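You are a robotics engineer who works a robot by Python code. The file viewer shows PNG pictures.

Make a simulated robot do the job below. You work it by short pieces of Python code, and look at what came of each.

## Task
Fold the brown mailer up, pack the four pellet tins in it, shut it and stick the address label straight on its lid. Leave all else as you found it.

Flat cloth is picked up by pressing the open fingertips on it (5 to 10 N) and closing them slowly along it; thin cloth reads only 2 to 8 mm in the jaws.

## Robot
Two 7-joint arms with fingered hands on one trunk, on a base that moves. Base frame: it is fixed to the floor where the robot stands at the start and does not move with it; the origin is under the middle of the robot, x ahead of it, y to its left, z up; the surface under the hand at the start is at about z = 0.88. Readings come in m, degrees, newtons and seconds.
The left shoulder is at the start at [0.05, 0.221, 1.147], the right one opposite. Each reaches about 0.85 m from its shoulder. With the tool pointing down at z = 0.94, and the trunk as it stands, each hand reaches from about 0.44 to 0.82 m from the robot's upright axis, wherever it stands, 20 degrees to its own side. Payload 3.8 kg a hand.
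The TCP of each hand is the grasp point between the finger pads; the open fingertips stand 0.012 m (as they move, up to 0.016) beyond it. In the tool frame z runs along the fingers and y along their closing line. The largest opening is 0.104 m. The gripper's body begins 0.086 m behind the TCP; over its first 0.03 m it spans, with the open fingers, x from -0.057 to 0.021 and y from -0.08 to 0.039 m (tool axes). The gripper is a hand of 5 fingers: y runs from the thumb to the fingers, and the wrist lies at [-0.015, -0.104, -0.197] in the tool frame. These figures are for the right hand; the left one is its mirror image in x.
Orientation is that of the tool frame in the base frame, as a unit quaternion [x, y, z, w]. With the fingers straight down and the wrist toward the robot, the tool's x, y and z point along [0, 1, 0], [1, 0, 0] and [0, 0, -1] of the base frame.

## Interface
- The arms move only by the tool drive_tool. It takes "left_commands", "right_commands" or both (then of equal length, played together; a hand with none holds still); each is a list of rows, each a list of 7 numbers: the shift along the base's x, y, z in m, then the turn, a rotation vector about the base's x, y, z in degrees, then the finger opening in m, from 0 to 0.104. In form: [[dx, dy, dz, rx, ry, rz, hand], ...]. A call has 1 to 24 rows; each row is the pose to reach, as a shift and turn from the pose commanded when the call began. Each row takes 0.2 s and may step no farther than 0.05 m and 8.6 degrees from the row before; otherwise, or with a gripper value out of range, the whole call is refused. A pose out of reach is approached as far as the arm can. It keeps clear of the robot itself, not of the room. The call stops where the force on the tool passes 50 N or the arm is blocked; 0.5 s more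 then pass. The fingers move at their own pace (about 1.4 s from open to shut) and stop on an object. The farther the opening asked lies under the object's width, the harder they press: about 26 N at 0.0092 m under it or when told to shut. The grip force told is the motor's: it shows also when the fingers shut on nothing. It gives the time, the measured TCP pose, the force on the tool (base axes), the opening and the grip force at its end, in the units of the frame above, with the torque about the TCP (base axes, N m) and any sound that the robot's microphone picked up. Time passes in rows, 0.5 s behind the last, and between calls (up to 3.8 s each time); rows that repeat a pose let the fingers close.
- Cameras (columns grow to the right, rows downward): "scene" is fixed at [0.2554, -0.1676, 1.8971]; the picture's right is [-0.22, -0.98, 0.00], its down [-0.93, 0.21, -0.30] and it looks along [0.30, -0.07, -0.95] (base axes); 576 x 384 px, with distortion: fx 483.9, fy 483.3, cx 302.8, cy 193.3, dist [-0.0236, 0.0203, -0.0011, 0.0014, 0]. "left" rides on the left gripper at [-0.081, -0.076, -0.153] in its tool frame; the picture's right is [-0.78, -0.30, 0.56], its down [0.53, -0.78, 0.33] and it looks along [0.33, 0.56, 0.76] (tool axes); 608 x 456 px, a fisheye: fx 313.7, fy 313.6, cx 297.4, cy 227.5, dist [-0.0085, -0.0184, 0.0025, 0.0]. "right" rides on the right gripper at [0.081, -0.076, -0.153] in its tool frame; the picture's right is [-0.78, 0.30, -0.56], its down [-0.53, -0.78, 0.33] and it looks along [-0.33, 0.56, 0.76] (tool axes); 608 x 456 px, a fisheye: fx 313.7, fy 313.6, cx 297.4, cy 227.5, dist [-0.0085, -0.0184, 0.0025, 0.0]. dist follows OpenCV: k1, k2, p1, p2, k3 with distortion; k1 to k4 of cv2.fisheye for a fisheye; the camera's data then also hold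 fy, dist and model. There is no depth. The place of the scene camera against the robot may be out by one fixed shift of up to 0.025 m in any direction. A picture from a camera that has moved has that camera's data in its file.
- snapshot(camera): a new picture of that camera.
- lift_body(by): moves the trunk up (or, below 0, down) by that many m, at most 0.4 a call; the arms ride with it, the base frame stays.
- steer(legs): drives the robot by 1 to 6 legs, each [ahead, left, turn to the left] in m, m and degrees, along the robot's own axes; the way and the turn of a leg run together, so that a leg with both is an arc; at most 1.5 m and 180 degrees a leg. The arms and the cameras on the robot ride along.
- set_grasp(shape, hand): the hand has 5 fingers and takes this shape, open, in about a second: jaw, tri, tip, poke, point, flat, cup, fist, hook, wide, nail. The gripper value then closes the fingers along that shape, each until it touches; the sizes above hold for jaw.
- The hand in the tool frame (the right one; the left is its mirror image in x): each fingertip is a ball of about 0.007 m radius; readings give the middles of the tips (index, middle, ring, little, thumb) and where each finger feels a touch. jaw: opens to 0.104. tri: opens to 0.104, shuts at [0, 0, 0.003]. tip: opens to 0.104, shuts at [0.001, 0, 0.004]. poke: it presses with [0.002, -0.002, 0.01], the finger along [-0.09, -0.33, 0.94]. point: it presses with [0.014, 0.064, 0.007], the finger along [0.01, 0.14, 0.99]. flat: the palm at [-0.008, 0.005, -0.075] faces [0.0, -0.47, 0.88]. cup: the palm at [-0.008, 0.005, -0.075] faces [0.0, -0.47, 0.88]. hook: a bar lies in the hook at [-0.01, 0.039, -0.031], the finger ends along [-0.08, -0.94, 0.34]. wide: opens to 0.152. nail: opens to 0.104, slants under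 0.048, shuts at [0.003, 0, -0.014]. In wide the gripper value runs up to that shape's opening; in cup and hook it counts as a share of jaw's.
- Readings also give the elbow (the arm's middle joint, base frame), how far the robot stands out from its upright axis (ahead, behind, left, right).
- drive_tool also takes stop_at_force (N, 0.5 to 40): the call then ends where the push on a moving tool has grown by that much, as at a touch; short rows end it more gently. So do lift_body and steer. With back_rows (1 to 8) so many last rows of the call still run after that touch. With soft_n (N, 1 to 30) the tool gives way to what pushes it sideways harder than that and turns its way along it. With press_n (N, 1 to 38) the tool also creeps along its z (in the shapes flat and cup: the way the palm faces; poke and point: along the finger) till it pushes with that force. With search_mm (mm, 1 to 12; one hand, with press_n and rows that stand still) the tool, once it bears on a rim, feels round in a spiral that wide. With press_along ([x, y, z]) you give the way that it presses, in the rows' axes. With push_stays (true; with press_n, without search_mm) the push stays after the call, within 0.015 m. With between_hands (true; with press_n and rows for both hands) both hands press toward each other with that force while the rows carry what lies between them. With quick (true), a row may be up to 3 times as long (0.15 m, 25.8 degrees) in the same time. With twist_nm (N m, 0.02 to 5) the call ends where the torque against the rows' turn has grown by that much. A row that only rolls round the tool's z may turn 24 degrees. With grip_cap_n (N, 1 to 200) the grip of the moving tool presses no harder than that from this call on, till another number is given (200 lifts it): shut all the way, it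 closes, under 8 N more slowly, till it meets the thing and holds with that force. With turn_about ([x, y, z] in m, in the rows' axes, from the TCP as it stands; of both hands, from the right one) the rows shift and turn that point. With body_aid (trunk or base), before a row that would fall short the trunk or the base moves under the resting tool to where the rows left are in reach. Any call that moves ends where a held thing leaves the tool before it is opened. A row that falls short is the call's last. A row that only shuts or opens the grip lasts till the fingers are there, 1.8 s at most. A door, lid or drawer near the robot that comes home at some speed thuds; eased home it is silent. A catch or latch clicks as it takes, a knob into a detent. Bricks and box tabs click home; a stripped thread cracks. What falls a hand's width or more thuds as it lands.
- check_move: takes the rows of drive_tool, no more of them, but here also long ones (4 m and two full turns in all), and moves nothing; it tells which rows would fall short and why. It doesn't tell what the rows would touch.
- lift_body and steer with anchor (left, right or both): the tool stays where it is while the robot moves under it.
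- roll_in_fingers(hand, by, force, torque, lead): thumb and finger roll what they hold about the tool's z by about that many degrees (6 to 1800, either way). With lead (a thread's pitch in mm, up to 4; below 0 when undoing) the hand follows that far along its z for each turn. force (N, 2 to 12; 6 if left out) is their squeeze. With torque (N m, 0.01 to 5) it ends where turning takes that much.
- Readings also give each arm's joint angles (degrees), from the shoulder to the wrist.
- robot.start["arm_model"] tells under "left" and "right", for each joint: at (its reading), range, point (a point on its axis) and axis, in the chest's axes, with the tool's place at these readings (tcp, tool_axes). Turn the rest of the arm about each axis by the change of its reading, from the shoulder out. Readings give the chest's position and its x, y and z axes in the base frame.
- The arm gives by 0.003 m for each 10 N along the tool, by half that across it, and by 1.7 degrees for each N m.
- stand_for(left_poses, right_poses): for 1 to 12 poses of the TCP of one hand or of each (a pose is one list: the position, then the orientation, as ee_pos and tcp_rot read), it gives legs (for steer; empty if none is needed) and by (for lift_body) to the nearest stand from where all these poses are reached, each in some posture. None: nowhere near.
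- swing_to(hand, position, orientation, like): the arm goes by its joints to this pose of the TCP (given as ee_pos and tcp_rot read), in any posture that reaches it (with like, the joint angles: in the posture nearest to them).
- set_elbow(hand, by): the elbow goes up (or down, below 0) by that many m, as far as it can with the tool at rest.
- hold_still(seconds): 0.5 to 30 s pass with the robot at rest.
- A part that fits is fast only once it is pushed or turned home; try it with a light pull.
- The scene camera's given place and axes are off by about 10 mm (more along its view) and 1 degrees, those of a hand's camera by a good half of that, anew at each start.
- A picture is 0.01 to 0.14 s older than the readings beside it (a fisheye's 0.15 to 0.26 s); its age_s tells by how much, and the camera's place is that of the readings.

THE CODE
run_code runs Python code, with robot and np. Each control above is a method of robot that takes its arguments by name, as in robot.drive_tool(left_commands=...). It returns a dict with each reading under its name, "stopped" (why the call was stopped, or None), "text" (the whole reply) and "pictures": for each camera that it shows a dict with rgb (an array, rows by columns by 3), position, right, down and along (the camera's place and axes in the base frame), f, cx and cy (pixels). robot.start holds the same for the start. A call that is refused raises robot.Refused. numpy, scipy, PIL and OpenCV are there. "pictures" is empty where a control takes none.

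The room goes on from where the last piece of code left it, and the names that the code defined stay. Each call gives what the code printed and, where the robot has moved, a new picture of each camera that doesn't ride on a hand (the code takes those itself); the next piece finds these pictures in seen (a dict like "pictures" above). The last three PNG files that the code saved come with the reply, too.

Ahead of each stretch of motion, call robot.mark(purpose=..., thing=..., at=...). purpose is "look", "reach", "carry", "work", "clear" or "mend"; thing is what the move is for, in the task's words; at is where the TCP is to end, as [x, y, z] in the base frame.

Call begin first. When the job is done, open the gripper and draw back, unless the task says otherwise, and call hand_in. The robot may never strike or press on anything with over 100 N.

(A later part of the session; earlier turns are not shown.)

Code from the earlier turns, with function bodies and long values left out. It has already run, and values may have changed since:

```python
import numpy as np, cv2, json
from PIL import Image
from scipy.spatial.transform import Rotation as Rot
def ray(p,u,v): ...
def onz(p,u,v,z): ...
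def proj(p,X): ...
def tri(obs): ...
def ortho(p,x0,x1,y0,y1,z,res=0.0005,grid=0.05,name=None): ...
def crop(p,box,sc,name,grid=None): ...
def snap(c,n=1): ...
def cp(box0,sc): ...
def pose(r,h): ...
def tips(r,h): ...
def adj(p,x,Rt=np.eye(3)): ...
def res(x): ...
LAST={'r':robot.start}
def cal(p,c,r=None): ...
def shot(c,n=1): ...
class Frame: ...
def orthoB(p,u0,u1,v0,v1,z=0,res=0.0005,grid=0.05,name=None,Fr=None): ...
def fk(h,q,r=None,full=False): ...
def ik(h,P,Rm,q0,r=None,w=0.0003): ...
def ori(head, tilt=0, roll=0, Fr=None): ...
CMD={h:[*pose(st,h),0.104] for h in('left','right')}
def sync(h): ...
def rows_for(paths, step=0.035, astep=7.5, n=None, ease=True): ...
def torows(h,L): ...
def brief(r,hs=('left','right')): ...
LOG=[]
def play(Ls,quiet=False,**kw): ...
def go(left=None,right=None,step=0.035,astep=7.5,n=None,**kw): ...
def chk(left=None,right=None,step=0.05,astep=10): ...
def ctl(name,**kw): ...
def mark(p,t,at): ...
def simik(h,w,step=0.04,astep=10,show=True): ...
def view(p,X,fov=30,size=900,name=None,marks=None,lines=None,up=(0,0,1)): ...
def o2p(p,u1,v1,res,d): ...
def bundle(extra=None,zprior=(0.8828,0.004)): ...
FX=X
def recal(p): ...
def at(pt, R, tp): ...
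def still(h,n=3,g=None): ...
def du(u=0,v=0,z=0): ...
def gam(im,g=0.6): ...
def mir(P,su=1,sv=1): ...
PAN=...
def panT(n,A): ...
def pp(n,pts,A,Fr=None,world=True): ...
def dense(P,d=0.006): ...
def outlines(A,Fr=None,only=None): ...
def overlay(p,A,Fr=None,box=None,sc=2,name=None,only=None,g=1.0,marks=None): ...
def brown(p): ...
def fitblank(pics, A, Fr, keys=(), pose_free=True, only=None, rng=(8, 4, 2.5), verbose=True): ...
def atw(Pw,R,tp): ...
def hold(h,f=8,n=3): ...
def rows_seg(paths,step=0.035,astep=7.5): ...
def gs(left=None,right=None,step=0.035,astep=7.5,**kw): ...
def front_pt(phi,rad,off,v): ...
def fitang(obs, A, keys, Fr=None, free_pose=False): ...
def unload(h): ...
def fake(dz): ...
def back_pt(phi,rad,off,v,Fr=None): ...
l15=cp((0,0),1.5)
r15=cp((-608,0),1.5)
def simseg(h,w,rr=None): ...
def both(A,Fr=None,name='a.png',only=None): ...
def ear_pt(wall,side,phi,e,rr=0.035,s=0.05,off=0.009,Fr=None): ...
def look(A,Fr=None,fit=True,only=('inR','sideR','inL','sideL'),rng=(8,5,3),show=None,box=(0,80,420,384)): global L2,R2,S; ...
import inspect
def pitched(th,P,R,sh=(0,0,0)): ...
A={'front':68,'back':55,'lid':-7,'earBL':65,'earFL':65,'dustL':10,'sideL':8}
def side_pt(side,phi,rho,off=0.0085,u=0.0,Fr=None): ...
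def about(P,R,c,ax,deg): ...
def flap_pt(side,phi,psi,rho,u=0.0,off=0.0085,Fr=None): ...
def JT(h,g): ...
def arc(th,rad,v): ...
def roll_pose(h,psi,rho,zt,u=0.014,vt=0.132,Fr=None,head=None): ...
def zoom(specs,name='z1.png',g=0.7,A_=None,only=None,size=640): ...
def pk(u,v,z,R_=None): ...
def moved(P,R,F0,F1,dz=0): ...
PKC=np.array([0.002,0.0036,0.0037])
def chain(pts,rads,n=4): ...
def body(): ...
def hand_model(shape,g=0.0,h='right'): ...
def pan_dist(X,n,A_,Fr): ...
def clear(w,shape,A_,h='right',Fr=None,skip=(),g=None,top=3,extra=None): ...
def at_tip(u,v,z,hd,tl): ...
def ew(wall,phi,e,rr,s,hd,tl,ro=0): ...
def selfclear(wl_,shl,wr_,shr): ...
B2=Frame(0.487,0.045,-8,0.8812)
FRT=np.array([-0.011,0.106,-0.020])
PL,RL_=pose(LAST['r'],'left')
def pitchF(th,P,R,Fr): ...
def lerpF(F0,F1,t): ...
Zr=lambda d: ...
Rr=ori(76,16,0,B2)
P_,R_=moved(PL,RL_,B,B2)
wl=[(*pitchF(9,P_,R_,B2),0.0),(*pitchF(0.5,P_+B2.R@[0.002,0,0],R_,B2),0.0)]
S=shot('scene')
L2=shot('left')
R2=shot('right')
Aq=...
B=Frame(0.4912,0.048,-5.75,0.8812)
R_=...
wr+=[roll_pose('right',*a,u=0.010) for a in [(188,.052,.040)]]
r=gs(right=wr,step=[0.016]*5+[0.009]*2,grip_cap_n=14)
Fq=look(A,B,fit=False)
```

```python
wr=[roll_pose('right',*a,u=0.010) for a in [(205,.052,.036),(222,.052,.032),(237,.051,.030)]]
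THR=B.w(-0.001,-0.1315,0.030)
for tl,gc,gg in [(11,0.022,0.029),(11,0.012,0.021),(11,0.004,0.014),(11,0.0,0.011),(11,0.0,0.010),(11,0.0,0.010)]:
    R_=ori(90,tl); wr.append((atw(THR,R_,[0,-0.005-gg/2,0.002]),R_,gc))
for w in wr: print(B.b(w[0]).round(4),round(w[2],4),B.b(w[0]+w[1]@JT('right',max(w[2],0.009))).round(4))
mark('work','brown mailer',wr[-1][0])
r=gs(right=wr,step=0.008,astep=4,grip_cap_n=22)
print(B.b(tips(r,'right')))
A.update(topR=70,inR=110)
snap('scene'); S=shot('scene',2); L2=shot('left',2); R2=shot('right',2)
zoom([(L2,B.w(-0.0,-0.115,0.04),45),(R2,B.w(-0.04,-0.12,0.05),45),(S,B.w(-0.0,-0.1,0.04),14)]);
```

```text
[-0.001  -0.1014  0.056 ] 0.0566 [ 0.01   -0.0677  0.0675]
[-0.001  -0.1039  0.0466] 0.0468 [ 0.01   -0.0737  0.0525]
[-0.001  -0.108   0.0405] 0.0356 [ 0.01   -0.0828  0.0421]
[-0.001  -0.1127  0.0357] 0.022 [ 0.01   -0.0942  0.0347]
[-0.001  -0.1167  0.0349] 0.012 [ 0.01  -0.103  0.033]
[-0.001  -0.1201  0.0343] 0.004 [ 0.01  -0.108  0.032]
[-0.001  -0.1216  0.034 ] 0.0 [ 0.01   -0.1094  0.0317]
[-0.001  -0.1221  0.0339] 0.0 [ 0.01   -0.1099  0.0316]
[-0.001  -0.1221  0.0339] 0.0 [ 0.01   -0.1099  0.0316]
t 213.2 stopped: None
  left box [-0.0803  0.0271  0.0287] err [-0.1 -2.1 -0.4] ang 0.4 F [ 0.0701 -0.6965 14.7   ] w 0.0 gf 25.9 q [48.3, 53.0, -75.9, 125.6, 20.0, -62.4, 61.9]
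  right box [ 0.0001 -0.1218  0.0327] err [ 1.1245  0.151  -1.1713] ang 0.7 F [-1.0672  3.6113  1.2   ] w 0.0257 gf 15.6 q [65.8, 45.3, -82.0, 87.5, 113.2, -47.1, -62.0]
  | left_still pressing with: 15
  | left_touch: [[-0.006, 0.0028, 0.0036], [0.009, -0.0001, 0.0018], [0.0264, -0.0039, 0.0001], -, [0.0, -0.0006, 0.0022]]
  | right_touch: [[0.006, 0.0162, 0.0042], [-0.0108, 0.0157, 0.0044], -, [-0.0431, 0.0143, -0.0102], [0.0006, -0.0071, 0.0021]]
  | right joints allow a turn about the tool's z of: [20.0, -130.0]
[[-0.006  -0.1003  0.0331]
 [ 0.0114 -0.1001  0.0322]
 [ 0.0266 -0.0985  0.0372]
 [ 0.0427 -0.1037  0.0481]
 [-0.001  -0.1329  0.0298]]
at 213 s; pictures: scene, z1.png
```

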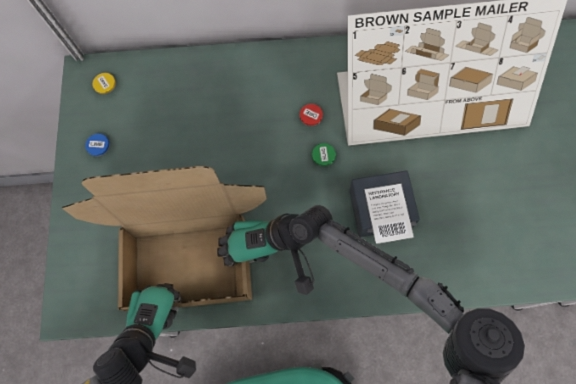

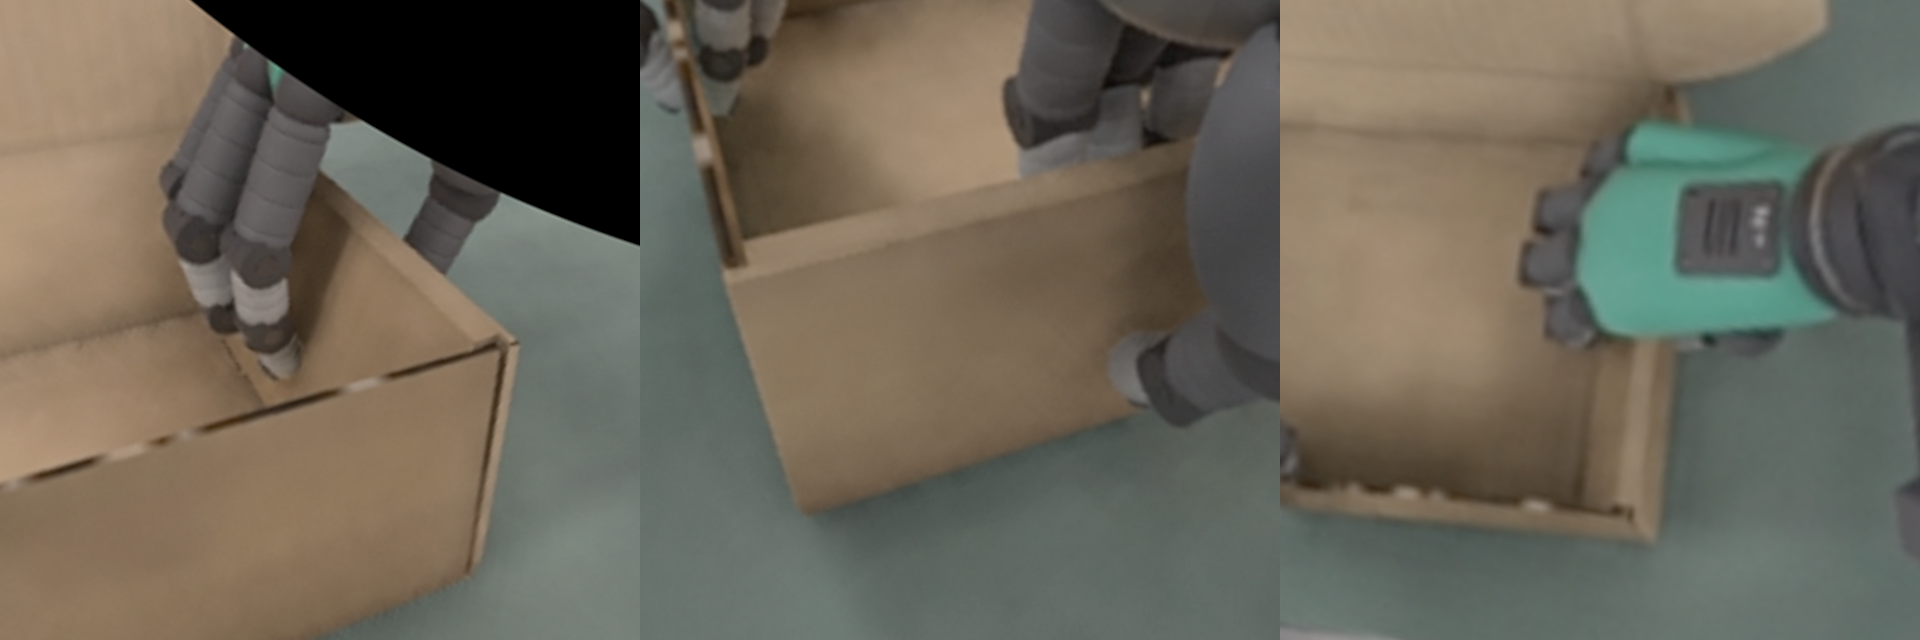

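```python
THR=B.w(-0.001,-0.1325,0.0315)
wr=[]
for tl,gg in [(14,0.022),(17,0.016),(19,0.012),(19,0.010),(19,0.010),(19,0.010)]:
    R_=ori(90,tl); wr.append((atw(THR,R_,[0,-0.004-gg/2,0.002]),R_,0.0))
mark('work','brown mailer',wr[-1][0])
r=gs(right=wr,step=0.004,astep=3.1,grip_cap_n=24)
print(B.b(tips(r,'right')))
snap('scene'); S=shot('scene',2); L2=shot('left',2); R2=shot('right',2)
zoom([(L2,B.w(-0.0,-0.115,0.04),45),(R2,B.w(-0.04,-0.12,0.05),45),(S,B.w(-0.0,-0.1,0.04),14)]);
```

```text
t 215.1 stopped: None
  left box [-0.0803  0.0271  0.0287] err [-0.1 -2.1 -0.4] ang 0.4 F [-0.4781  0.7559 15.3   ] w 0.0 gf 26.5 q [48.3, 53.1, -75.9, 125.7, 20.0, -62.4, 61.9]
  right box [ 0.0008 -0.1254  0.0344] err [ 1.6826 -0.8859 -1.9212] ang 1.1 F [-1.2441  0.3773 -3.4   ] w 0.0132 gf 23.8 q [59.4, 47.1, -76.0, 86.1, 121.6, -47.0, -72.7]
  | left_mean force: [-0.47, 0.44, 14.76]
  | left_still pressing with: 15
  | left_touch: [[-0.0061, 0.0018, 0.004], [0.0088, -0.0008, 0.0019], [0.0263, -0.0041, -0.0003], -, [-0.0007, -0.0022, 0.0019]]
  | right_mean force: [-1.1, 0.2, -3.3]
  | right_touch: [[0.0056, 0.0087, 0.0025], [-0.0111, 0.0078, 0.0005], [-0.0271, 0.0085, -0.0018], [-0.0484, 0.0222, -0.0419], [0.0014, -0.0026, 0.0023]]
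  | right joints allow a turn about the tool's z of: [30.0, -120.0]
[[-0.0041 -0.1126  0.0343]
 [ 0.0117 -0.1124  0.0355]
 [ 0.0278 -0.1114  0.04  ]
 [ 0.0437 -0.1111  0.0515]
 [-0.0004 -0.1311  0.0324]]
at 215 s; pictures: scene, z1.png
```

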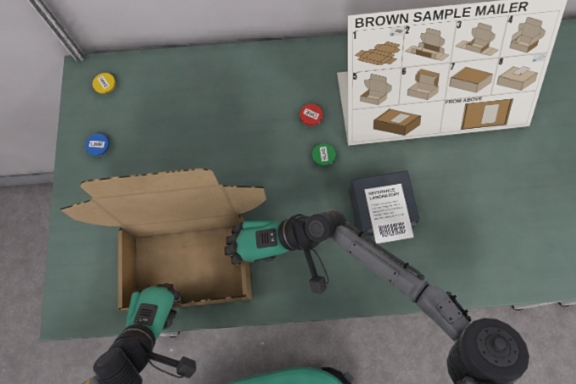

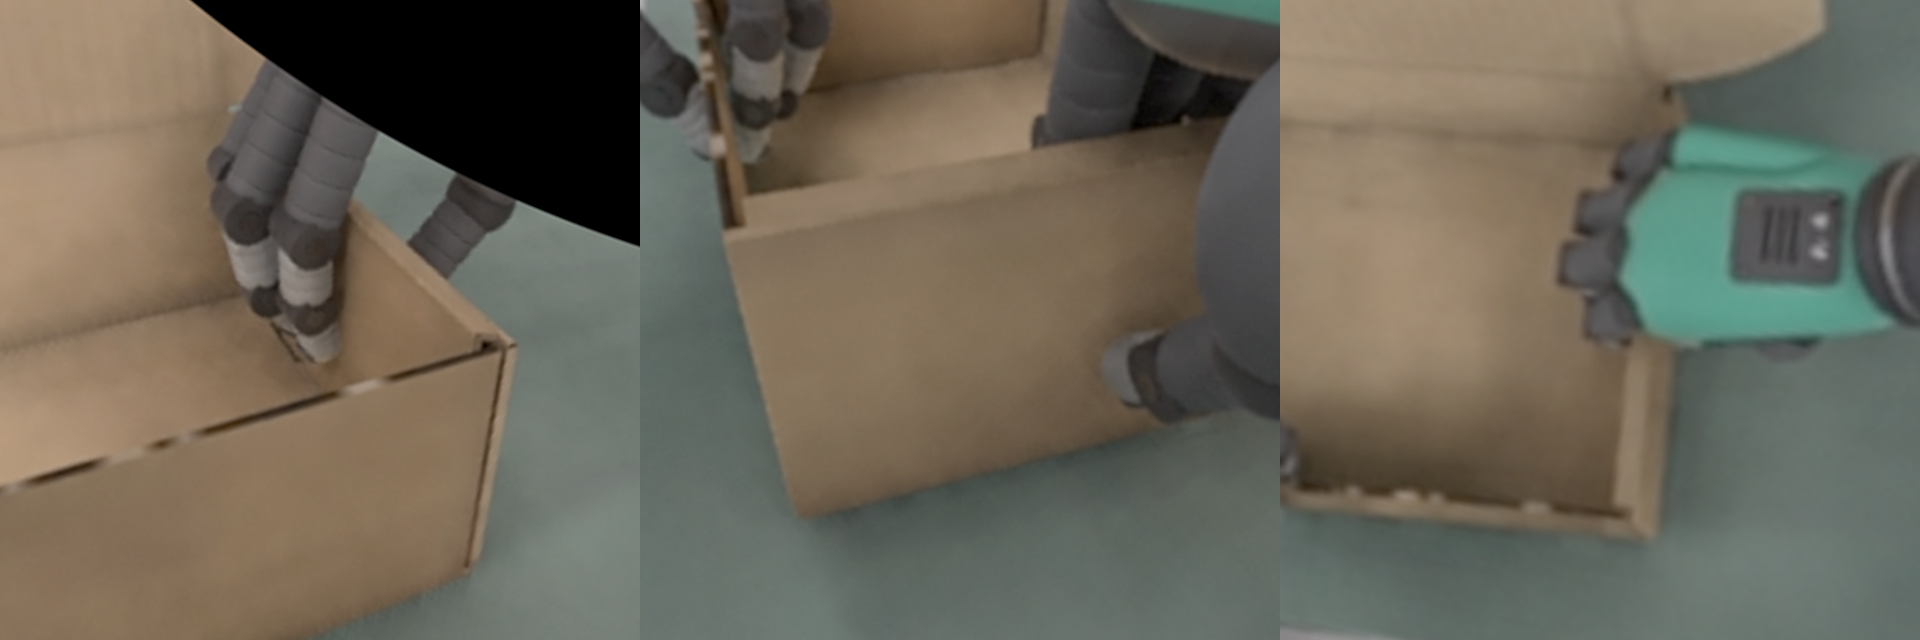

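```python
unload('left'); PL,RL_=pose(LAST['r'],'left')
PKL=PKC*[-1,1,1]
Rp=ori(-12,28)
wl0=[(PL+[0,0,0.001],RL_,0.025),(PL+[0,0,0.025],RL_,0.04),(PL+B.R@[-0.003,-0.005,0.07],RL_,0.04),(B.w(-0.085,-0.04,0.15),ori(-14,22),0.03)]
wl1=[(atw(B.w(-0.058,-0.108,0.122),Rp,PKL),Rp,None),(atw(B.w(-0.05,-0.1185,0.096),Rp,PKL),Rp,None)]
Rr_=ori(90,14); wrr=(atw(B.w(-0.001,-0.1325,0.029),Rr_,[0,-0.009,0.002]),Rr_,0.0)
for w in wl0: print(clear(w,'jaw',A,'left'),selfclear(w,'jaw',wrr,'jaw'))
for w in wl1: print(clear(w,'poke',A,'left',g=0),selfclear(w,'poke',wrr,'jaw'))
simseg('left',wl0+wl1)
mark('reach','brown mailer',wl1[-1][0])
r=gs(left=wl0,right=[wrr],step=[0.003,0.015,0.03,0.04],astep=5)
r=ctl('set_grasp',shape='poke',hand='left'); CMD['left'][2]=0.0
r=gs(left=wl1,right=[(None,None,0.0)],step=[0.03,0.014],grip_cap_n=9)
print(B.b(tips(r,'left'))[0],B.b(tips(r,'right')))
snap('scene'); S=shot('scene',2); L2=shot('left',2); R2=shot('right',2)
Vs=zoom([(L2,B.w(-0.06,-0.12,0.075),22),(R2,B.w(-0.06,-0.12,0.075),22)],name='z2.png',size=800)
Image.fromarray(np.hstack([overlay(V,dict(A,topR=65,inR=115),B,sc=1,only=['topR'],g=0.7,marks=tips(LAST['r'],'left')[:1]) for V in Vs])).save('z2.png')
```

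```text
[(10, 'front', 'tip0'), (19, 'table', 'thtip'), (20, 'base', 'tip1')] (95, 'fing0', 'fing0')
[(17, 'front', 'tip0'), (43, 'table', 'thtip'), (45, 'base', 'tip1')] (95, 'fing0', 'fing0')
[(22, 'front', 'tip0'), (61, 'inL', 'tip3'), (62, 'topL', 'tip3')] (103, 'tip0', 'fing0')
[(57, 'front', 'thtip'), (91, 'inR', 'tip0'), (91, 'topR', 'tip0')] (77, 'tip0', 'body')
[(34, 'inR', 'tip'), (34, 'topR', 'tip'), (38, 'sideR', 'tip')] (30, 'tip', 'body')
[(6, 'topR', 'tip'), (7, 'inR', 'tip'), (10, 'sideR', 'tip')] (21, 'fing', 'body')
[-0.08   0.027  0.03 ] [ 48.  53. -76. 126.  20. -62.  62.] 0.0000 0.0 elb [0.168 0.437 1.13 ] ws 0.336
[-0.08   0.027  0.054] [ 50.  54. -74. 128.  23. -65.  61.] 0.0000 0.0 elb [0.171 0.44  1.138] ws 0.325
[-0.083  0.022  0.099] [ 55.  54. -71. 132.  30. -71.  60.] 0.0000 0.0 elb [0.18  0.44  1.151] ws 0.306
[-0.085 -0.04   0.15 ] [ 53.  46. -74. 139.   9. -76.  68.] 0.0000 0.0 elb [0.199 0.411 1.127] ws 0.275
[-0.062 -0.105  0.124] [ 51.  31. -80. 127.  -8. -79.  73.] 0.0000 0.0 elb [0.223 0.346 1.09 ] ws 0.329
[-0.054 -0.116  0.098] [ 49.  29. -82. 122. -11. -76.  75.] 0.0000 0.0 elb [0.222 0.336 1.081] ws 0.352
t 218.0 stopped: None
  left box [-0.0852 -0.0387  0.1522] err [-0.1202  1.2828  2.2   ] ang 0.5 F [-0.1095  0.0895  0.9   ] w 0.0311 gf 0.1 q [52.9, 46.0, -73.3, 138.8, 9.1, -76.5, 67.9]
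  right box [ 0.0001 -0.1244  0.0323] err [ 1.0435 -0.2742 -0.8179] ang 0.5 F [-0.3279 -0.7366  2.4   ] w 0.011 gf 24.5 q [62.5, 46.0, -78.8, 86.4, 116.7, -47.4, -67.1]
  | right_touch: [[0.0053, 0.0072, 0.0032], [-0.0108, 0.0069, 0.0023], [-0.0269, 0.0083, -0.0026], [-0.0434, 0.0103, -0.0124], [0.0017, -0.0017, 0.0027]]
  | left joints allow a turn about the tool's z of: [250.0, -50.0]
  | right joints allow a turn about the tool's z of: [20.0, -130.0]
t 219.6 stopped: None
  left box [-0.0854 -0.0385  0.1522] err [-0.2202  1.4828  2.2   ] ang 0.5 F [-0.1202  1.194   0.9   ] w 0.0 gf 0.0 q [52.9, 46.0, -73.3, 138.9, 9.0, -76.4, 67.9]
  right box [ 0.0002 -0.1245  0.0322] err [ 1.1435 -0.3742 -0.9179] ang 0.5 F [-0.6865 -0.1696  3.1   ] w 0.0113 gf 24.5 q [62.5, 46.0, -78.8, 86.4, 116.7, -47.4, -67.1]
  | right_touch: [[0.0058, 0.0084, 0.0024], [-0.0096, 0.0072, 0.0019], [-0.0269, 0.0079, -0.0021], [-0.0426, 0.0099, -0.0134], [0.0013, -0.002, 0.0024]]
t 221.3 stopped: None
  left box [-0.0548 -0.1128  0.0994] err [-0.1074  2.791   1.8232] ang 0.7 F [ 0.7065 -0.0294  0.7   ] w 0.0 gf 0.1 q [49.5, 29.3, -82.3, 122.7, -10.1, -75.8, 74.3]
  right box [-0.0001 -0.1241  0.0323] err [ 0.9435  0.0258 -0.8179] ang 0.6 F [-0.2291  0.2785  3.    ] w 0.0131 gf 8.6 q [62.5, 46.0, -78.9, 86.5, 116.6, -47.4, -67.0]
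  | right_touch: [[0.0063, 0.0077, 0.0018], [-0.0105, 0.0066, 0.0024], [-0.0284, 0.0067, -0.001], [-0.0423, 0.0096, -0.0126], [0.0, -0.002, 0.0023]]
  | left joints allow a turn about the tool's z of: [80.0, -80.0]
  | right joints allow a turn about the tool's z of: [20.0, -130.0]
[-0.0671 -0.1134  0.0951] [[-0.0047 -0.111   0.0326]
 [ 0.0109 -0.1108  0.0326]
 [ 0.0275 -0.1116  0.0356]
 [ 0.043  -0.1135  0.0475]
 [-0.0003 -0.1315  0.0301]]
at 221 s; pictures: scene, z2.png
```

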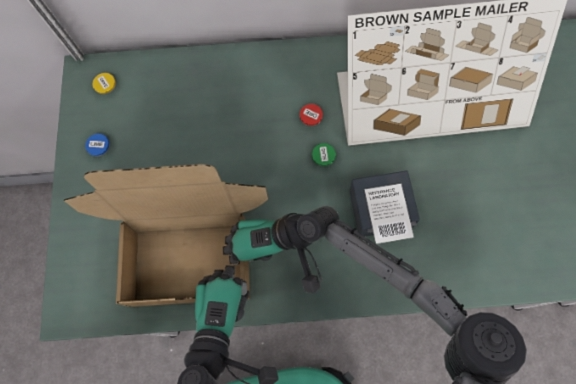

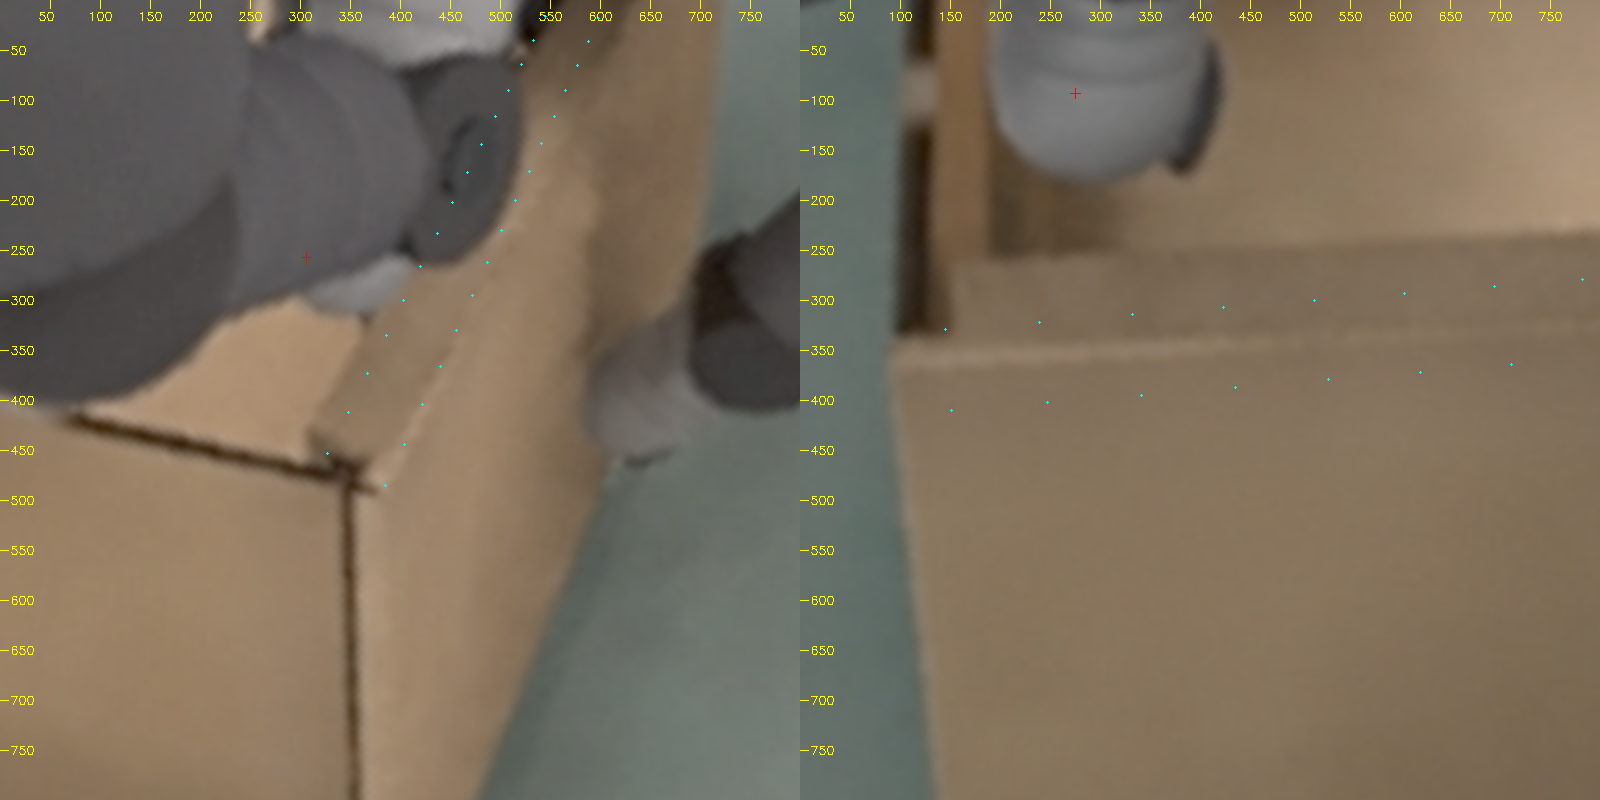

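```python
print(r['left_fingertips'], LOG[-2]['left_fingertips'])
X,e=tri([(Vs[0],312,432),(Vs[1],150,265)]) if False else (None,None)
X,e=tri([(Vs[0],np.array([312,432.])),(Vs[1],np.array([152,265.]))]) if len(inspect.signature(ray).parameters)==2 else tri([(Vs[0],312,432),(Vs[1],152,265)])
print(B.b(X),e)
```

```text
[[-0.0032, -0.0125, -0.0017], [0.0087, -0.0036, -0.0467], [0.0248, -0.0074, -0.0544], [0.0365, -0.0091, -0.0624], [-0.0155, 0.0069, -0.0367]] [[-0.0002, 0.0127, 0.006], [0.0086, -0.0029, -0.0421], [0.0248, -0.0068, -0.0522], [0.0377, -0.0091, -0.0556], [-0.0367, 0.0392, -0.0309]]
[-0.0761 -0.1163  0.0838] [0.0008955618284046025, 0.0008955618284045888]
at 221 s; pictures: none, as the robot has not moved
```

```python
w=[(CMD['left'][0]+B.R@[0.007,-0.0035,-0.003],None,None)]
mark('work','brown mailer',w[0][0]-[0,0,0.005])
r=gs(left=w)
print(B.b(tips(r,'left'))[0])
r=play(still('left',6),press_n=15,press_along=[0,0,-1])
print(B.b(tips(r,'left'))[0], B.b(tips(r,'right')))
snap('scene'); S=shot('scene',2); L2=shot('left',2); R2=shot('right',2)
zoom([(L2,B.w(-0.06,-0.12,0.07),30),(R2,B.w(-0.05,-0.12,0.07),30)],size=800);
```

```text
t 222.0 stopped: None
  left box [-0.0477 -0.1171  0.0949] err [-0.1215  1.9747  0.3232] ang 0.7 F [-0.6965 -0.0701 -0.2   ] w 0.0 gf 0.0 q [49.7, 28.2, -82.0, 120.7, -9.9, -74.9, 74.2]
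  right box [-0.0001 -0.1242  0.0323] err [ 0.9435 -0.0742 -0.8179] ang 0.6 F [0.0594 0.408  3.1   ] w 0.013 gf 9.0 q [62.5, 46.0, -78.9, 86.5, 116.6, -47.4, -67.0]
  | right_touch: [[0.0059, 0.0074, 0.0015], [-0.0111, 0.0068, 0.0017], [-0.0278, 0.0065, -0.0012], [-0.0422, 0.0086, -0.0142], [-0.0004, -0.0017, 0.0022]]
  | left joints allow a turn about the tool's z of: [80.0, -80.0]
[-0.0563 -0.119   0.0907]
t 223.7 stopped: None
  left box [-0.052  -0.1173  0.0898] err [-4.4215  2.1747 -4.7768] ang 0.2 F [-4.5281  1.0516 14.2   ] w 0.0 gf 0.1 q [48.5, 28.2, -82.3, 120.3, -11.7, -74.4, 75.1]
  right box [ 0.001  -0.1243  0.033 ] err [ 1.9435 -0.2742 -0.1179] ang 0.6 F [1.1739 0.3192 1.9   ] w 0.0118 gf 9.0 q [62.5, 45.9, -78.9, 86.3, 116.7, -47.5, -67.1]
  | left_mean force: [-2.16, 1.24, 11.15]
  | left_touch: [[0.0014, -0.0062, 0.0069], -, -, -, -]
  | right_mean force: [1.21, 0.13, 1.9]
  | right_touch: [[0.0056, 0.0072, 0.0028], [-0.0101, 0.0068, 0.0022], [-0.0275, 0.0072, -0.001], [-0.0445, 0.0093, -0.0133], [-0.0012, -0.0017, 0.0017]]
  | left joints allow a turn about the tool's z of: [90.0, -80.0]
  | heard: click, click
[-0.0581 -0.1201  0.0864] [[-0.0038 -0.1112  0.0318]
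 [ 0.0123 -0.1115  0.0317]
 [ 0.0285 -0.1118  0.0362]
 [ 0.0449 -0.1134  0.0483]
 [ 0.0018 -0.1325  0.0307]]
at 224 s; pictures: scene, z1.png
```

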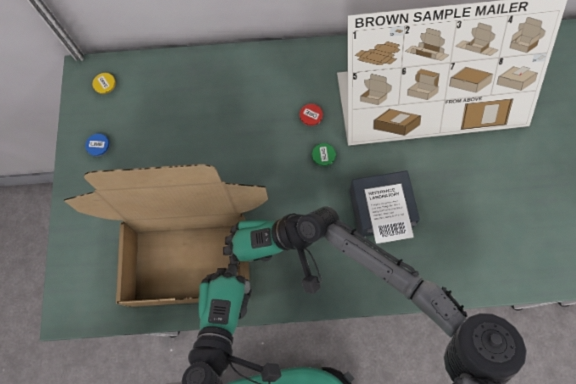

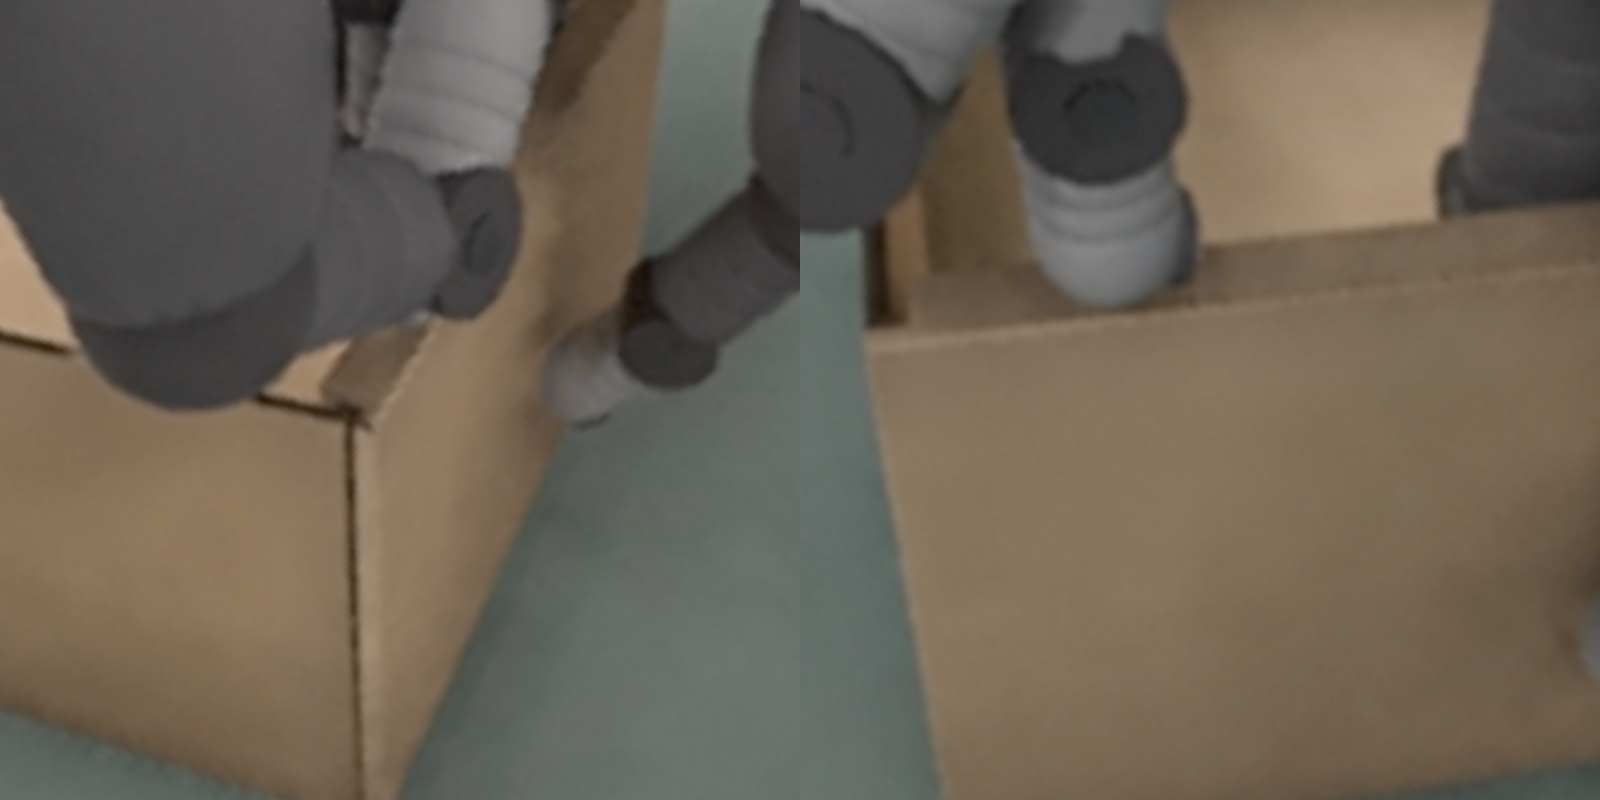

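```python
A.update(topR=85,inR=95,sideR=90,front=88,back=84,earFR=90,earBR=90)
print(robot.start['text'])
S=shot('scene',6)
def disc(p,rgbsel,c0,rad=22):
    im=p['rgb'].astype(float); H,W=im.shape[:2]; yy,xx=np.mgrid[:H,:W]
    m=rgbsel(im)&((xx-c0[0])**2+(yy-c0[1])**2<rad**2)
    cs,_=cv2.findContours(m.astype(np.uint8),cv2.RETR_EXTERNAL,cv2.CHAIN_APPROX_NONE); c=max(cs,key=cv2.contourArea)
    return cv2.fitEllipse(cv2.convexHull(c)) if len(cv2.convexHull(c))>=5 else None
sel={'red':lambda i:(i[...,0]>i[...,1]*1.3),'green':lambda i:(i[...,1]>i[...,0]*1.6)&(i[...,1]>i[...,2]*1.4),'blue':lambda i:(i[...,2]>i[...,1]*1.2),'yellow':lambda i:(i[...,0]>i[...,2]*1.5)}
TIN={}
for n,c0 in {'red':(311,114),'green':(323,154),'blue':(97,144),'yellow':(104,83)}.items():
    e=disc(S,sel[n],c0); X=onz(S,e[0][0],e[0][1],0.888); TIN[n]=X; print(n,np.round(e[0],1),np.round(e[1],1),X, np.mean(e[1])/483.6*((X-S['position'])@S['along']))
print(FX['red'],FX['green'])
# side view of the trunk from the right camera
im=overlay(R2,A,B,sc=2,only=['base'],g=0.8)
for x in (0.1,0.2,0.3):
    pts=np.array([[x,0,z] for z in np.arange(0.2,1.3,0.02)]); d=pts-R2['position']; ok=(d@R2['along'])/np.linalg.norm(d,axis=1)>0.25
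    for q,p_ in zip(proj(R2,pts[ok])*2,pts[ok]): cv2.circle(im,(int(q[0]),int(q[1])),3 if abs(p_[2]*5-round(p_[2]*5))<0.01 else 1,(255,0,0),-1)
Image.fromarray(im).save('z1.png')
```

```text
t: 0.0
left_ee_pos: [0.43, -0.0185, 1.0703]
left_tcp_rot: [0.707, 0.707, 0.0, 0.0]
left_wrist_force: [-0.5, 0.2, -0.4]
left_torque: [-0.02, -0.02, 0.01]
left_gripper_width: 0.1039
left_gripper_force: 0.1
left_shape: jaw
left_fingertips: [[-0.0058, 0.0584, 0.0036], [0.0113, 0.059, 0.0042], [0.0283, 0.0597, 0.0], [0.0435, 0.0575, -0.019], [0.0011, -0.0588, 0.0024]]
left_joint angles: [89.7, 18.8, -61.6, 117.1, 53.4, -115.2, 78.8]
left_elbow: [0.3327, 0.2903, 1.1192]
right_ee_pos: [0.354, -0.4801, 1.1759]
right_tcp_rot: [0.707, 0.707, 0.0, 0.0]
right_wrist_force: [-0.8, -0.2, -0.2]
right_torque: [0.03, -0.01, 0.03]
right_gripper_width: 0.1037
right_gripper_force: 0.1
right_shape: jaw
right_fingertips: [[0.0059, 0.0577, 0.003], [-0.011, 0.0591, 0.0039], [-0.0286, 0.0593, 0.0], [-0.0433, 0.0568, -0.0191], [-0.0006, -0.0583, 0.0013]]
right_joint angles: [21.6, 73.0, 44.9, 109.5, 81.1, -114.1, 7.8]
right_elbow: [0.0857, -0.5033, 1.0882]
trunk travel left (down, up): [-0.225, 0.231]
robot x, y, heading: [-0.0003, -0.0046, -0.2]
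stands out: [0.506, 0.316, 0.357, 0.568]
chest position: [0.0107, 0.0002, 1.1515]
chest axes: [[0.99, 0.0, -0.141], [0.0, 1.0, 0.0001], [0.141, -0.0001, 0.99]]
red [310.8 114.2] [22.8 24.3] [ 0.7864 -0.2797  0.888 ] 0.054690232595340414
green [323.2 154.2] [22.5 23.9] [ 0.6824 -0.2858  0.888 ] 0.05242071930933475
blue [ 96.9 144.2] [22.4 25.4] [0.8171 0.216  0.888 ] 0.054676824657545045
yellow [103.5  82.6] [21.4 24.7] [0.9752 0.1876 0.888 ] 0.05506570896209526
[ 0.7871 -0.2797  0.8905] [ 0.6828 -0.2862  0.8908]
at 224 s; pictures: z1.png
```

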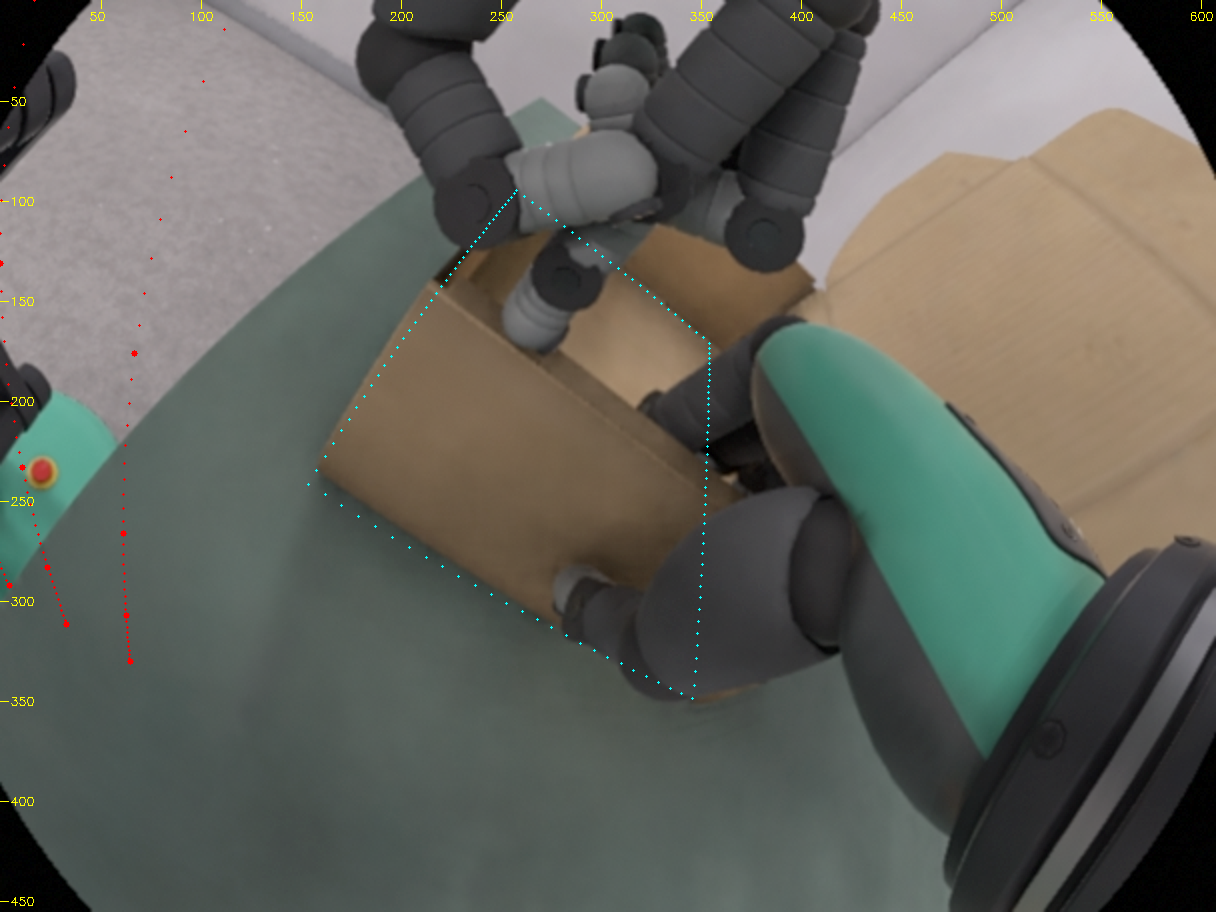

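```python
print([(r_['t'],list(r_['pictures'].keys())) for r_ in LOG[-22:]])
def gridim(p,y=0.0):
    im=gam(crop(p,(0,0,608,456),1.5,None,50),0.8).copy()
    for x in (0.0,0.1,0.2,0.3):
        pts=np.array([[x,y,z] for z in np.arange(0.0,1.3,0.02)]); d=pts-p['position']; ok=(d@p['along'])/np.linalg.norm(d,axis=1)>0.25
        for q,p_ in zip(proj(p,pts[ok])*1.5,pts[ok]): cv2.circle(im,(int(q[0]),int(q[1])),3 if abs(p_[2]*5-round(p_[2]*5))<0.01 else 1,(255,0,0),-1)
    return im
ra=[r_ for r_ in LOG if abs(r_['t']-198.0)<0.3][0]; rb=[r_ for r_ in LOG if abs(r_['t']-121.1)<0.3][0]
if ra['pictures']:
    Pa=cal(ra['pictures']['right'],'right'); Pb=cal(rb['pictures']['left'],'left')
    Image.fromarray(np.hstack([gridim(Pb),gridim(Pa)])).save('z1.png')
def lp(X,hd,tl):
    R_=ori(hd,tl,0,Frame(0,0,0,0)); return [*map(float,X),*map(float,Rot.from_matrix(R_).as_quat())]
for tl in (0,15,30):
    print(tl,robot.stand_for(left_poses=[lp([0.975,0.188,0.893],0,tl),lp([0.817,0.216,0.893],0,tl)])['text'])
```

```text
[(179.3, []), (181.4, []), (182.5, []), (185.7, []), (187.8, []), (191.1, []), (194.0, []), (194.9, []), (198.0, []), (199.4, []), (200.6, []), (201.6, []), (205.6, []), (206.5, []), (210.2, []), (213.2, []), (215.1, []), (218.0, []), (219.6, []), (221.3, []), (222.0, []), (223.7, [])]
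0 legs: [[0.225, 0.0, 0.0], [0.0, 0.0, -30.0]]
by: -0.1
15 legs: [[0.225, 0.0, 0.0], [0.0, 0.0, -15.0]]
by: -0.1
30 legs: [[0.15, 0.0, 0.0], [0.0, 0.0, -15.0]]
by: -0.2
at 224 s; pictures: scene
```

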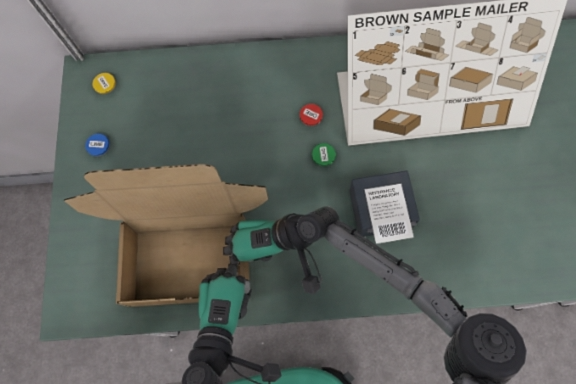

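```python
def cam_at(r_,h):
    p0={'left':L2,'right':R2}[h]; P0,R0=pose(LAST['r'],h); P1,R1=pose(r_,h); T=R1@R0.T
    q=dict(p0); q['position']=P1+T@(np.array(p0['position'])-P0)
    for k in ('right','down','along'): q[k]=T@np.array(p0[k])
    return q
ra=[r_ for r_ in LOG if abs(r_['t']-198.0)<0.3][0]; rb=[r_ for r_ in LOG if abs(r_['t']-119.8)<0.3][0]
Pa=cam_at(ra,'right'); Pb=cam_at(rb,'left')
print('foot',onz(Pa,*r15(1140,325),0.0),onz(Pb,*l15(722,582),0.0),tri([(Pa,*r15(1140,325)),(Pb,*l15(722,582))]))
print('estop',tri([(Pa,*r15(992,270)),(Pb,*l15(817,331))]))
for z in (0.3,0.35):
    print('base outline z',z,[onz(Pa,*r15(*q),z).round(2)[:2].tolist() for q in [(1020,238),(1055,300),(1040,380),(1015,440),(960,497)]],[onz(Pb,*l15(*q),z).round(2)[:2].tolist() for q in [(680,255),(700,320),(760,385),(830,405),(890,360)]])
print('wheel',onz(Pb,*l15(825,455),0.0),onz(Pa,*r15(985,528),0.0))
print('scene foot',onz(S,172,336,0.0),onz(S,155,335,0.3),'scene base',onz(S,310,368,0.33),onz(S,240,382,0.33),onz(S,345,378,0.2))
print('torso knee in L', [ (lambda o,d:(o+d*(yy-o[1])/d[1]).round(2))(*ray(Pb,*l15(*q))) for yy in (0.08,) for q in [(688,172),(625,10),(700,50),(790,265)]])
```

```text
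foot [0.4555 0.3256 0.    ] [0.4313 0.3488 0.    ] (array([ 0.4463,  0.3429, -0.0205]), [0.013938196191729446, 0.013938196191729398])
estop (array([0.0829, 0.1356, 0.2765]), [0.0028658751050751347, 0.002865875105075089])
base outline z 0.3 [[0.12, 0.21], [0.22, 0.09], [0.23, -0.06], [0.21, -0.17], [0.14, -0.27]] [[0.18, -0.17], [0.24, -0.01], [0.23, 0.16], [0.15, 0.26], [0.02, 0.27]]
base outline z 0.35 [[0.13, 0.16], [0.22, 0.06], [0.23, -0.09], [0.21, -0.19], [0.14, -0.28]] [[0.2, -0.12], [0.25, 0.03], [0.24, 0.19], [0.17, 0.28], [0.05, 0.29]]
wheel [0.1262 0.2397 0.    ] [ 0.1515 -0.2482  0.    ]
scene foot [0.4297 0.3308 0.    ] [0.4206 0.3064 0.3   ] scene base [ 0.2218 -0.1578  0.33  ] [0.2265 0.0596 0.33  ] [ 0.1623 -0.2637  0.2   ]
torso knee in L [array([0.2 , 0.08, 0.65]), array([0.18, 0.08, 0.85]), array([0.12, 0.08, 0.77]), array([0.08, 0.08, 0.4 ])]
at 224 s; pictures: none, as the robot has not moved
```

```python
print(PAN['dustL'][1:],PAN['tuck'][1:],PAN['lid'][1:])
B3=Frame(0.497,-0.02,-5,0.8812)
A.update(dustL=5,dustR=5,tuck=3,lid=2,back=84)
def dust_pt(side,e,d,s,A_,Fr,off=0.009):
    sv=1 if side=='L' else -1
    return pp('dust'+side,[(0.158+d,sv*(0.1125+s),-off)],dict(A_,**{'dust'+side:e}),Fr)[0]
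IXT=lambda h:np.array([-0.004 if h=='left' else 0.004,0.002,0.004])
def dsweep(h,Fr,tab):
    side='L' if h=='left' else 'R'; sv=1 if h=='left' else -1; out=[]
    for e,d,s,hd,tl,bk,ld in tab:
        A_=dict(A,back=bk,lid=ld); R_=ori(-sv*hd,tl,0,Fr)
        out.append(((atw(dust_pt(side,e,d,s,A_,Fr,0.011),R_,IXT(h)),R_,0.0),dict(A_,**{'dust'+side:max(e,5)})))
    return out
TAB=[(-14,.06,.052,88,50,84,2),(8,.06,.05,86,50,88,3),(28,.06,.05,80,50,91,4),(48,.06,.05,72,50,91,4),(68,.062,.05,62,50,91,4),(88,.064,.05,50,50,90,3),(108,.066,.05,40,50,87,2),(128,.066,.05,30,50,84,0),(150,.066,.05,20,50,83,-2)]
holdR=(B3.w(0.0,-0.005,0.011),ori(70,8,0,B3),0.0)
print('holder',clear(holdR,'jaw',A,'right',Fr=B3,top=5))
SW=dsweep('left',B3,TAB)
for (w,A_),t in zip(SW,TAB): print(t[0],clear(w,'jaw',A_,'left',Fr=B3,skip=[('dustL','tip0'),('dustL','thtip')]),clear(w,'jaw',A_,'left',Fr=B3,top=1),selfclear(w,'jaw',holdR,'jaw'))
simseg('left',[w for w,_ in SW]); simseg('right',[holdR])
```

```text
((0, 0.1125), (1, 0), [(0.159, 0.1125), (0.163, 0.13), (0.173, 0.146), (0.197, 0.166), (0.2265, 0.181), (0.281, 0.181), (0.304, 0.1125)]) ((0.3125, 0), (0, -1), [(0.3125, -0.1075), (0.366, -0.107), (0.38, -0.101), (0.386, -0.086), (0.386, 0.086), (0.38, 0.101), (0.366, 0.107), (0.3125, 0.1075)]) ((0.158, 0), (0, -1), [(0.158, -0.1125), (0.3125, -0.1125), (0.3125, 0.1125), (0.158, 0.1125)])
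holder [(0, 'base', 'thtip'), (2, 'table', 'thtip'), (25, 'back', 'fing3'), (29, 'lid', 'fing3'), (36, 'topR', 'body')]
-14 [(7, 'dustL', 'fing0'), (40, 'lid', 'tip0'), (65, 'tuck', 'fing0')] [(7, 'dustL', 'fing0')] (165, 'tip0', 'body')
8 [(-4, 'dustL', 'fing0'), (40, 'lid', 'tip0'), (63, 'sideL', 'thtip')] [(-4, 'dustL', 'fing0')] (156, 'tip0', 'body')
28 [(-1, 'dustL', 'fing0'), (40, 'lid', 'tip0'), (61, 'sideL', 'thtip')] [(-1, 'dustL', 'tip0')] (146, 'tip0', 'body')
48 [(-1, 'dustL', 'fing0'), (38, 'lid', 'tip1'), (55, 'sideL', 'thtip')] [(-1, 'dustL', 'tip0')] (135, 'tip0', 'body')
68 [(-2, 'dustL', 'fing0'), (35, 'lid', 'tip1'), (49, 'sideL', 'thtip')] [(-2, 'dustL', 'tip0')] (121, 'tip0', 'body')
88 [(-2, 'dustL', 'fing0'), (32, 'lid', 'tip2'), (46, 'topL', 'thtip')] [(-2, 'dustL', 'tip0')] (107, 'tip0', 'body')
108 [(-2, 'dustL', 'fing0'), (28, 'lid', 'tip2'), (50, 'tuck', 'fing2')] [(-2, 'dustL', 'tip0')] (97, 'tip0', 'body')
128 [(0, 'dustL', 'fing0'), (24, 'lid', 'tip2'), (48, 'tuck', 'fing2')] [(-2, 'dustL', 'tip0')] (90, 'tip0', 'body')
150 [(2, 'dustL', 'tip1'), (17, 'lid', 'tip2'), (44, 'tuck', 'fing2')] [(-1, 'dustL', 'tip0')] (81, 'thtip', 'body')
[0.129 0.099 0.138] [ 74.  17. -82.  11. -12.  90.  72.] 0.0251 8.0 elb [0.294 0.28  1.178] ws 0.623
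[0.099 0.102 0.14 ] [ 73.  18. -81.  11. -12.  94.  72.] 0.0098 3.1 elb [0.292 0.285 1.174] ws 0.623
[0.072 0.101 0.139] [ 69.  35. -80.  42.  -9.  78.  74.] 0.0000 0.0 elb [0.255 0.367 1.166] ws 0.600
[0.056 0.093 0.137] [ 64.  48. -79.  65.  -7.  60.  73.] 0.0000 0.0 elb [0.215 0.418 1.165] ws 0.555
[0.042 0.08  0.138] [ 59.  56. -76.  83.  -3.  41.  69.] 0.0000 0.0 elb [0.179 0.448 1.165] ws 0.504
[0.037 0.064 0.141] [ 48.  60. -67.  98.   3.  21.  61.] 0.0000 0.0 elb [0.15  0.461 1.154] ws 0.453
[0.044 0.047 0.147] [ 36.  56. -54. 106.   3.   4.  57.] 0.0000 0.0 elb [0.135 0.451 1.121] ws 0.422
[0.058 0.03  0.15 ] [ 28.  47. -45. 110.  -5. -11.  56.] 0.0000 0.0 elb [0.13  0.422 1.078] ws 0.407
[0.074 0.014 0.15 ] [ 24.  36. -41. 110. -16. -24.  56.] 0.0000 0.0 elb [0.13  0.378 1.04 ] ws 0.405
[ 0.013 -0.072  0.011] [ 64.  39. -84.  90.  85. -35. -23.] 0.0000 0.0 elb [ 0.236 -0.383  1.151] ws 0.481
at 224 s; pictures: none, as the robot has not moved
```

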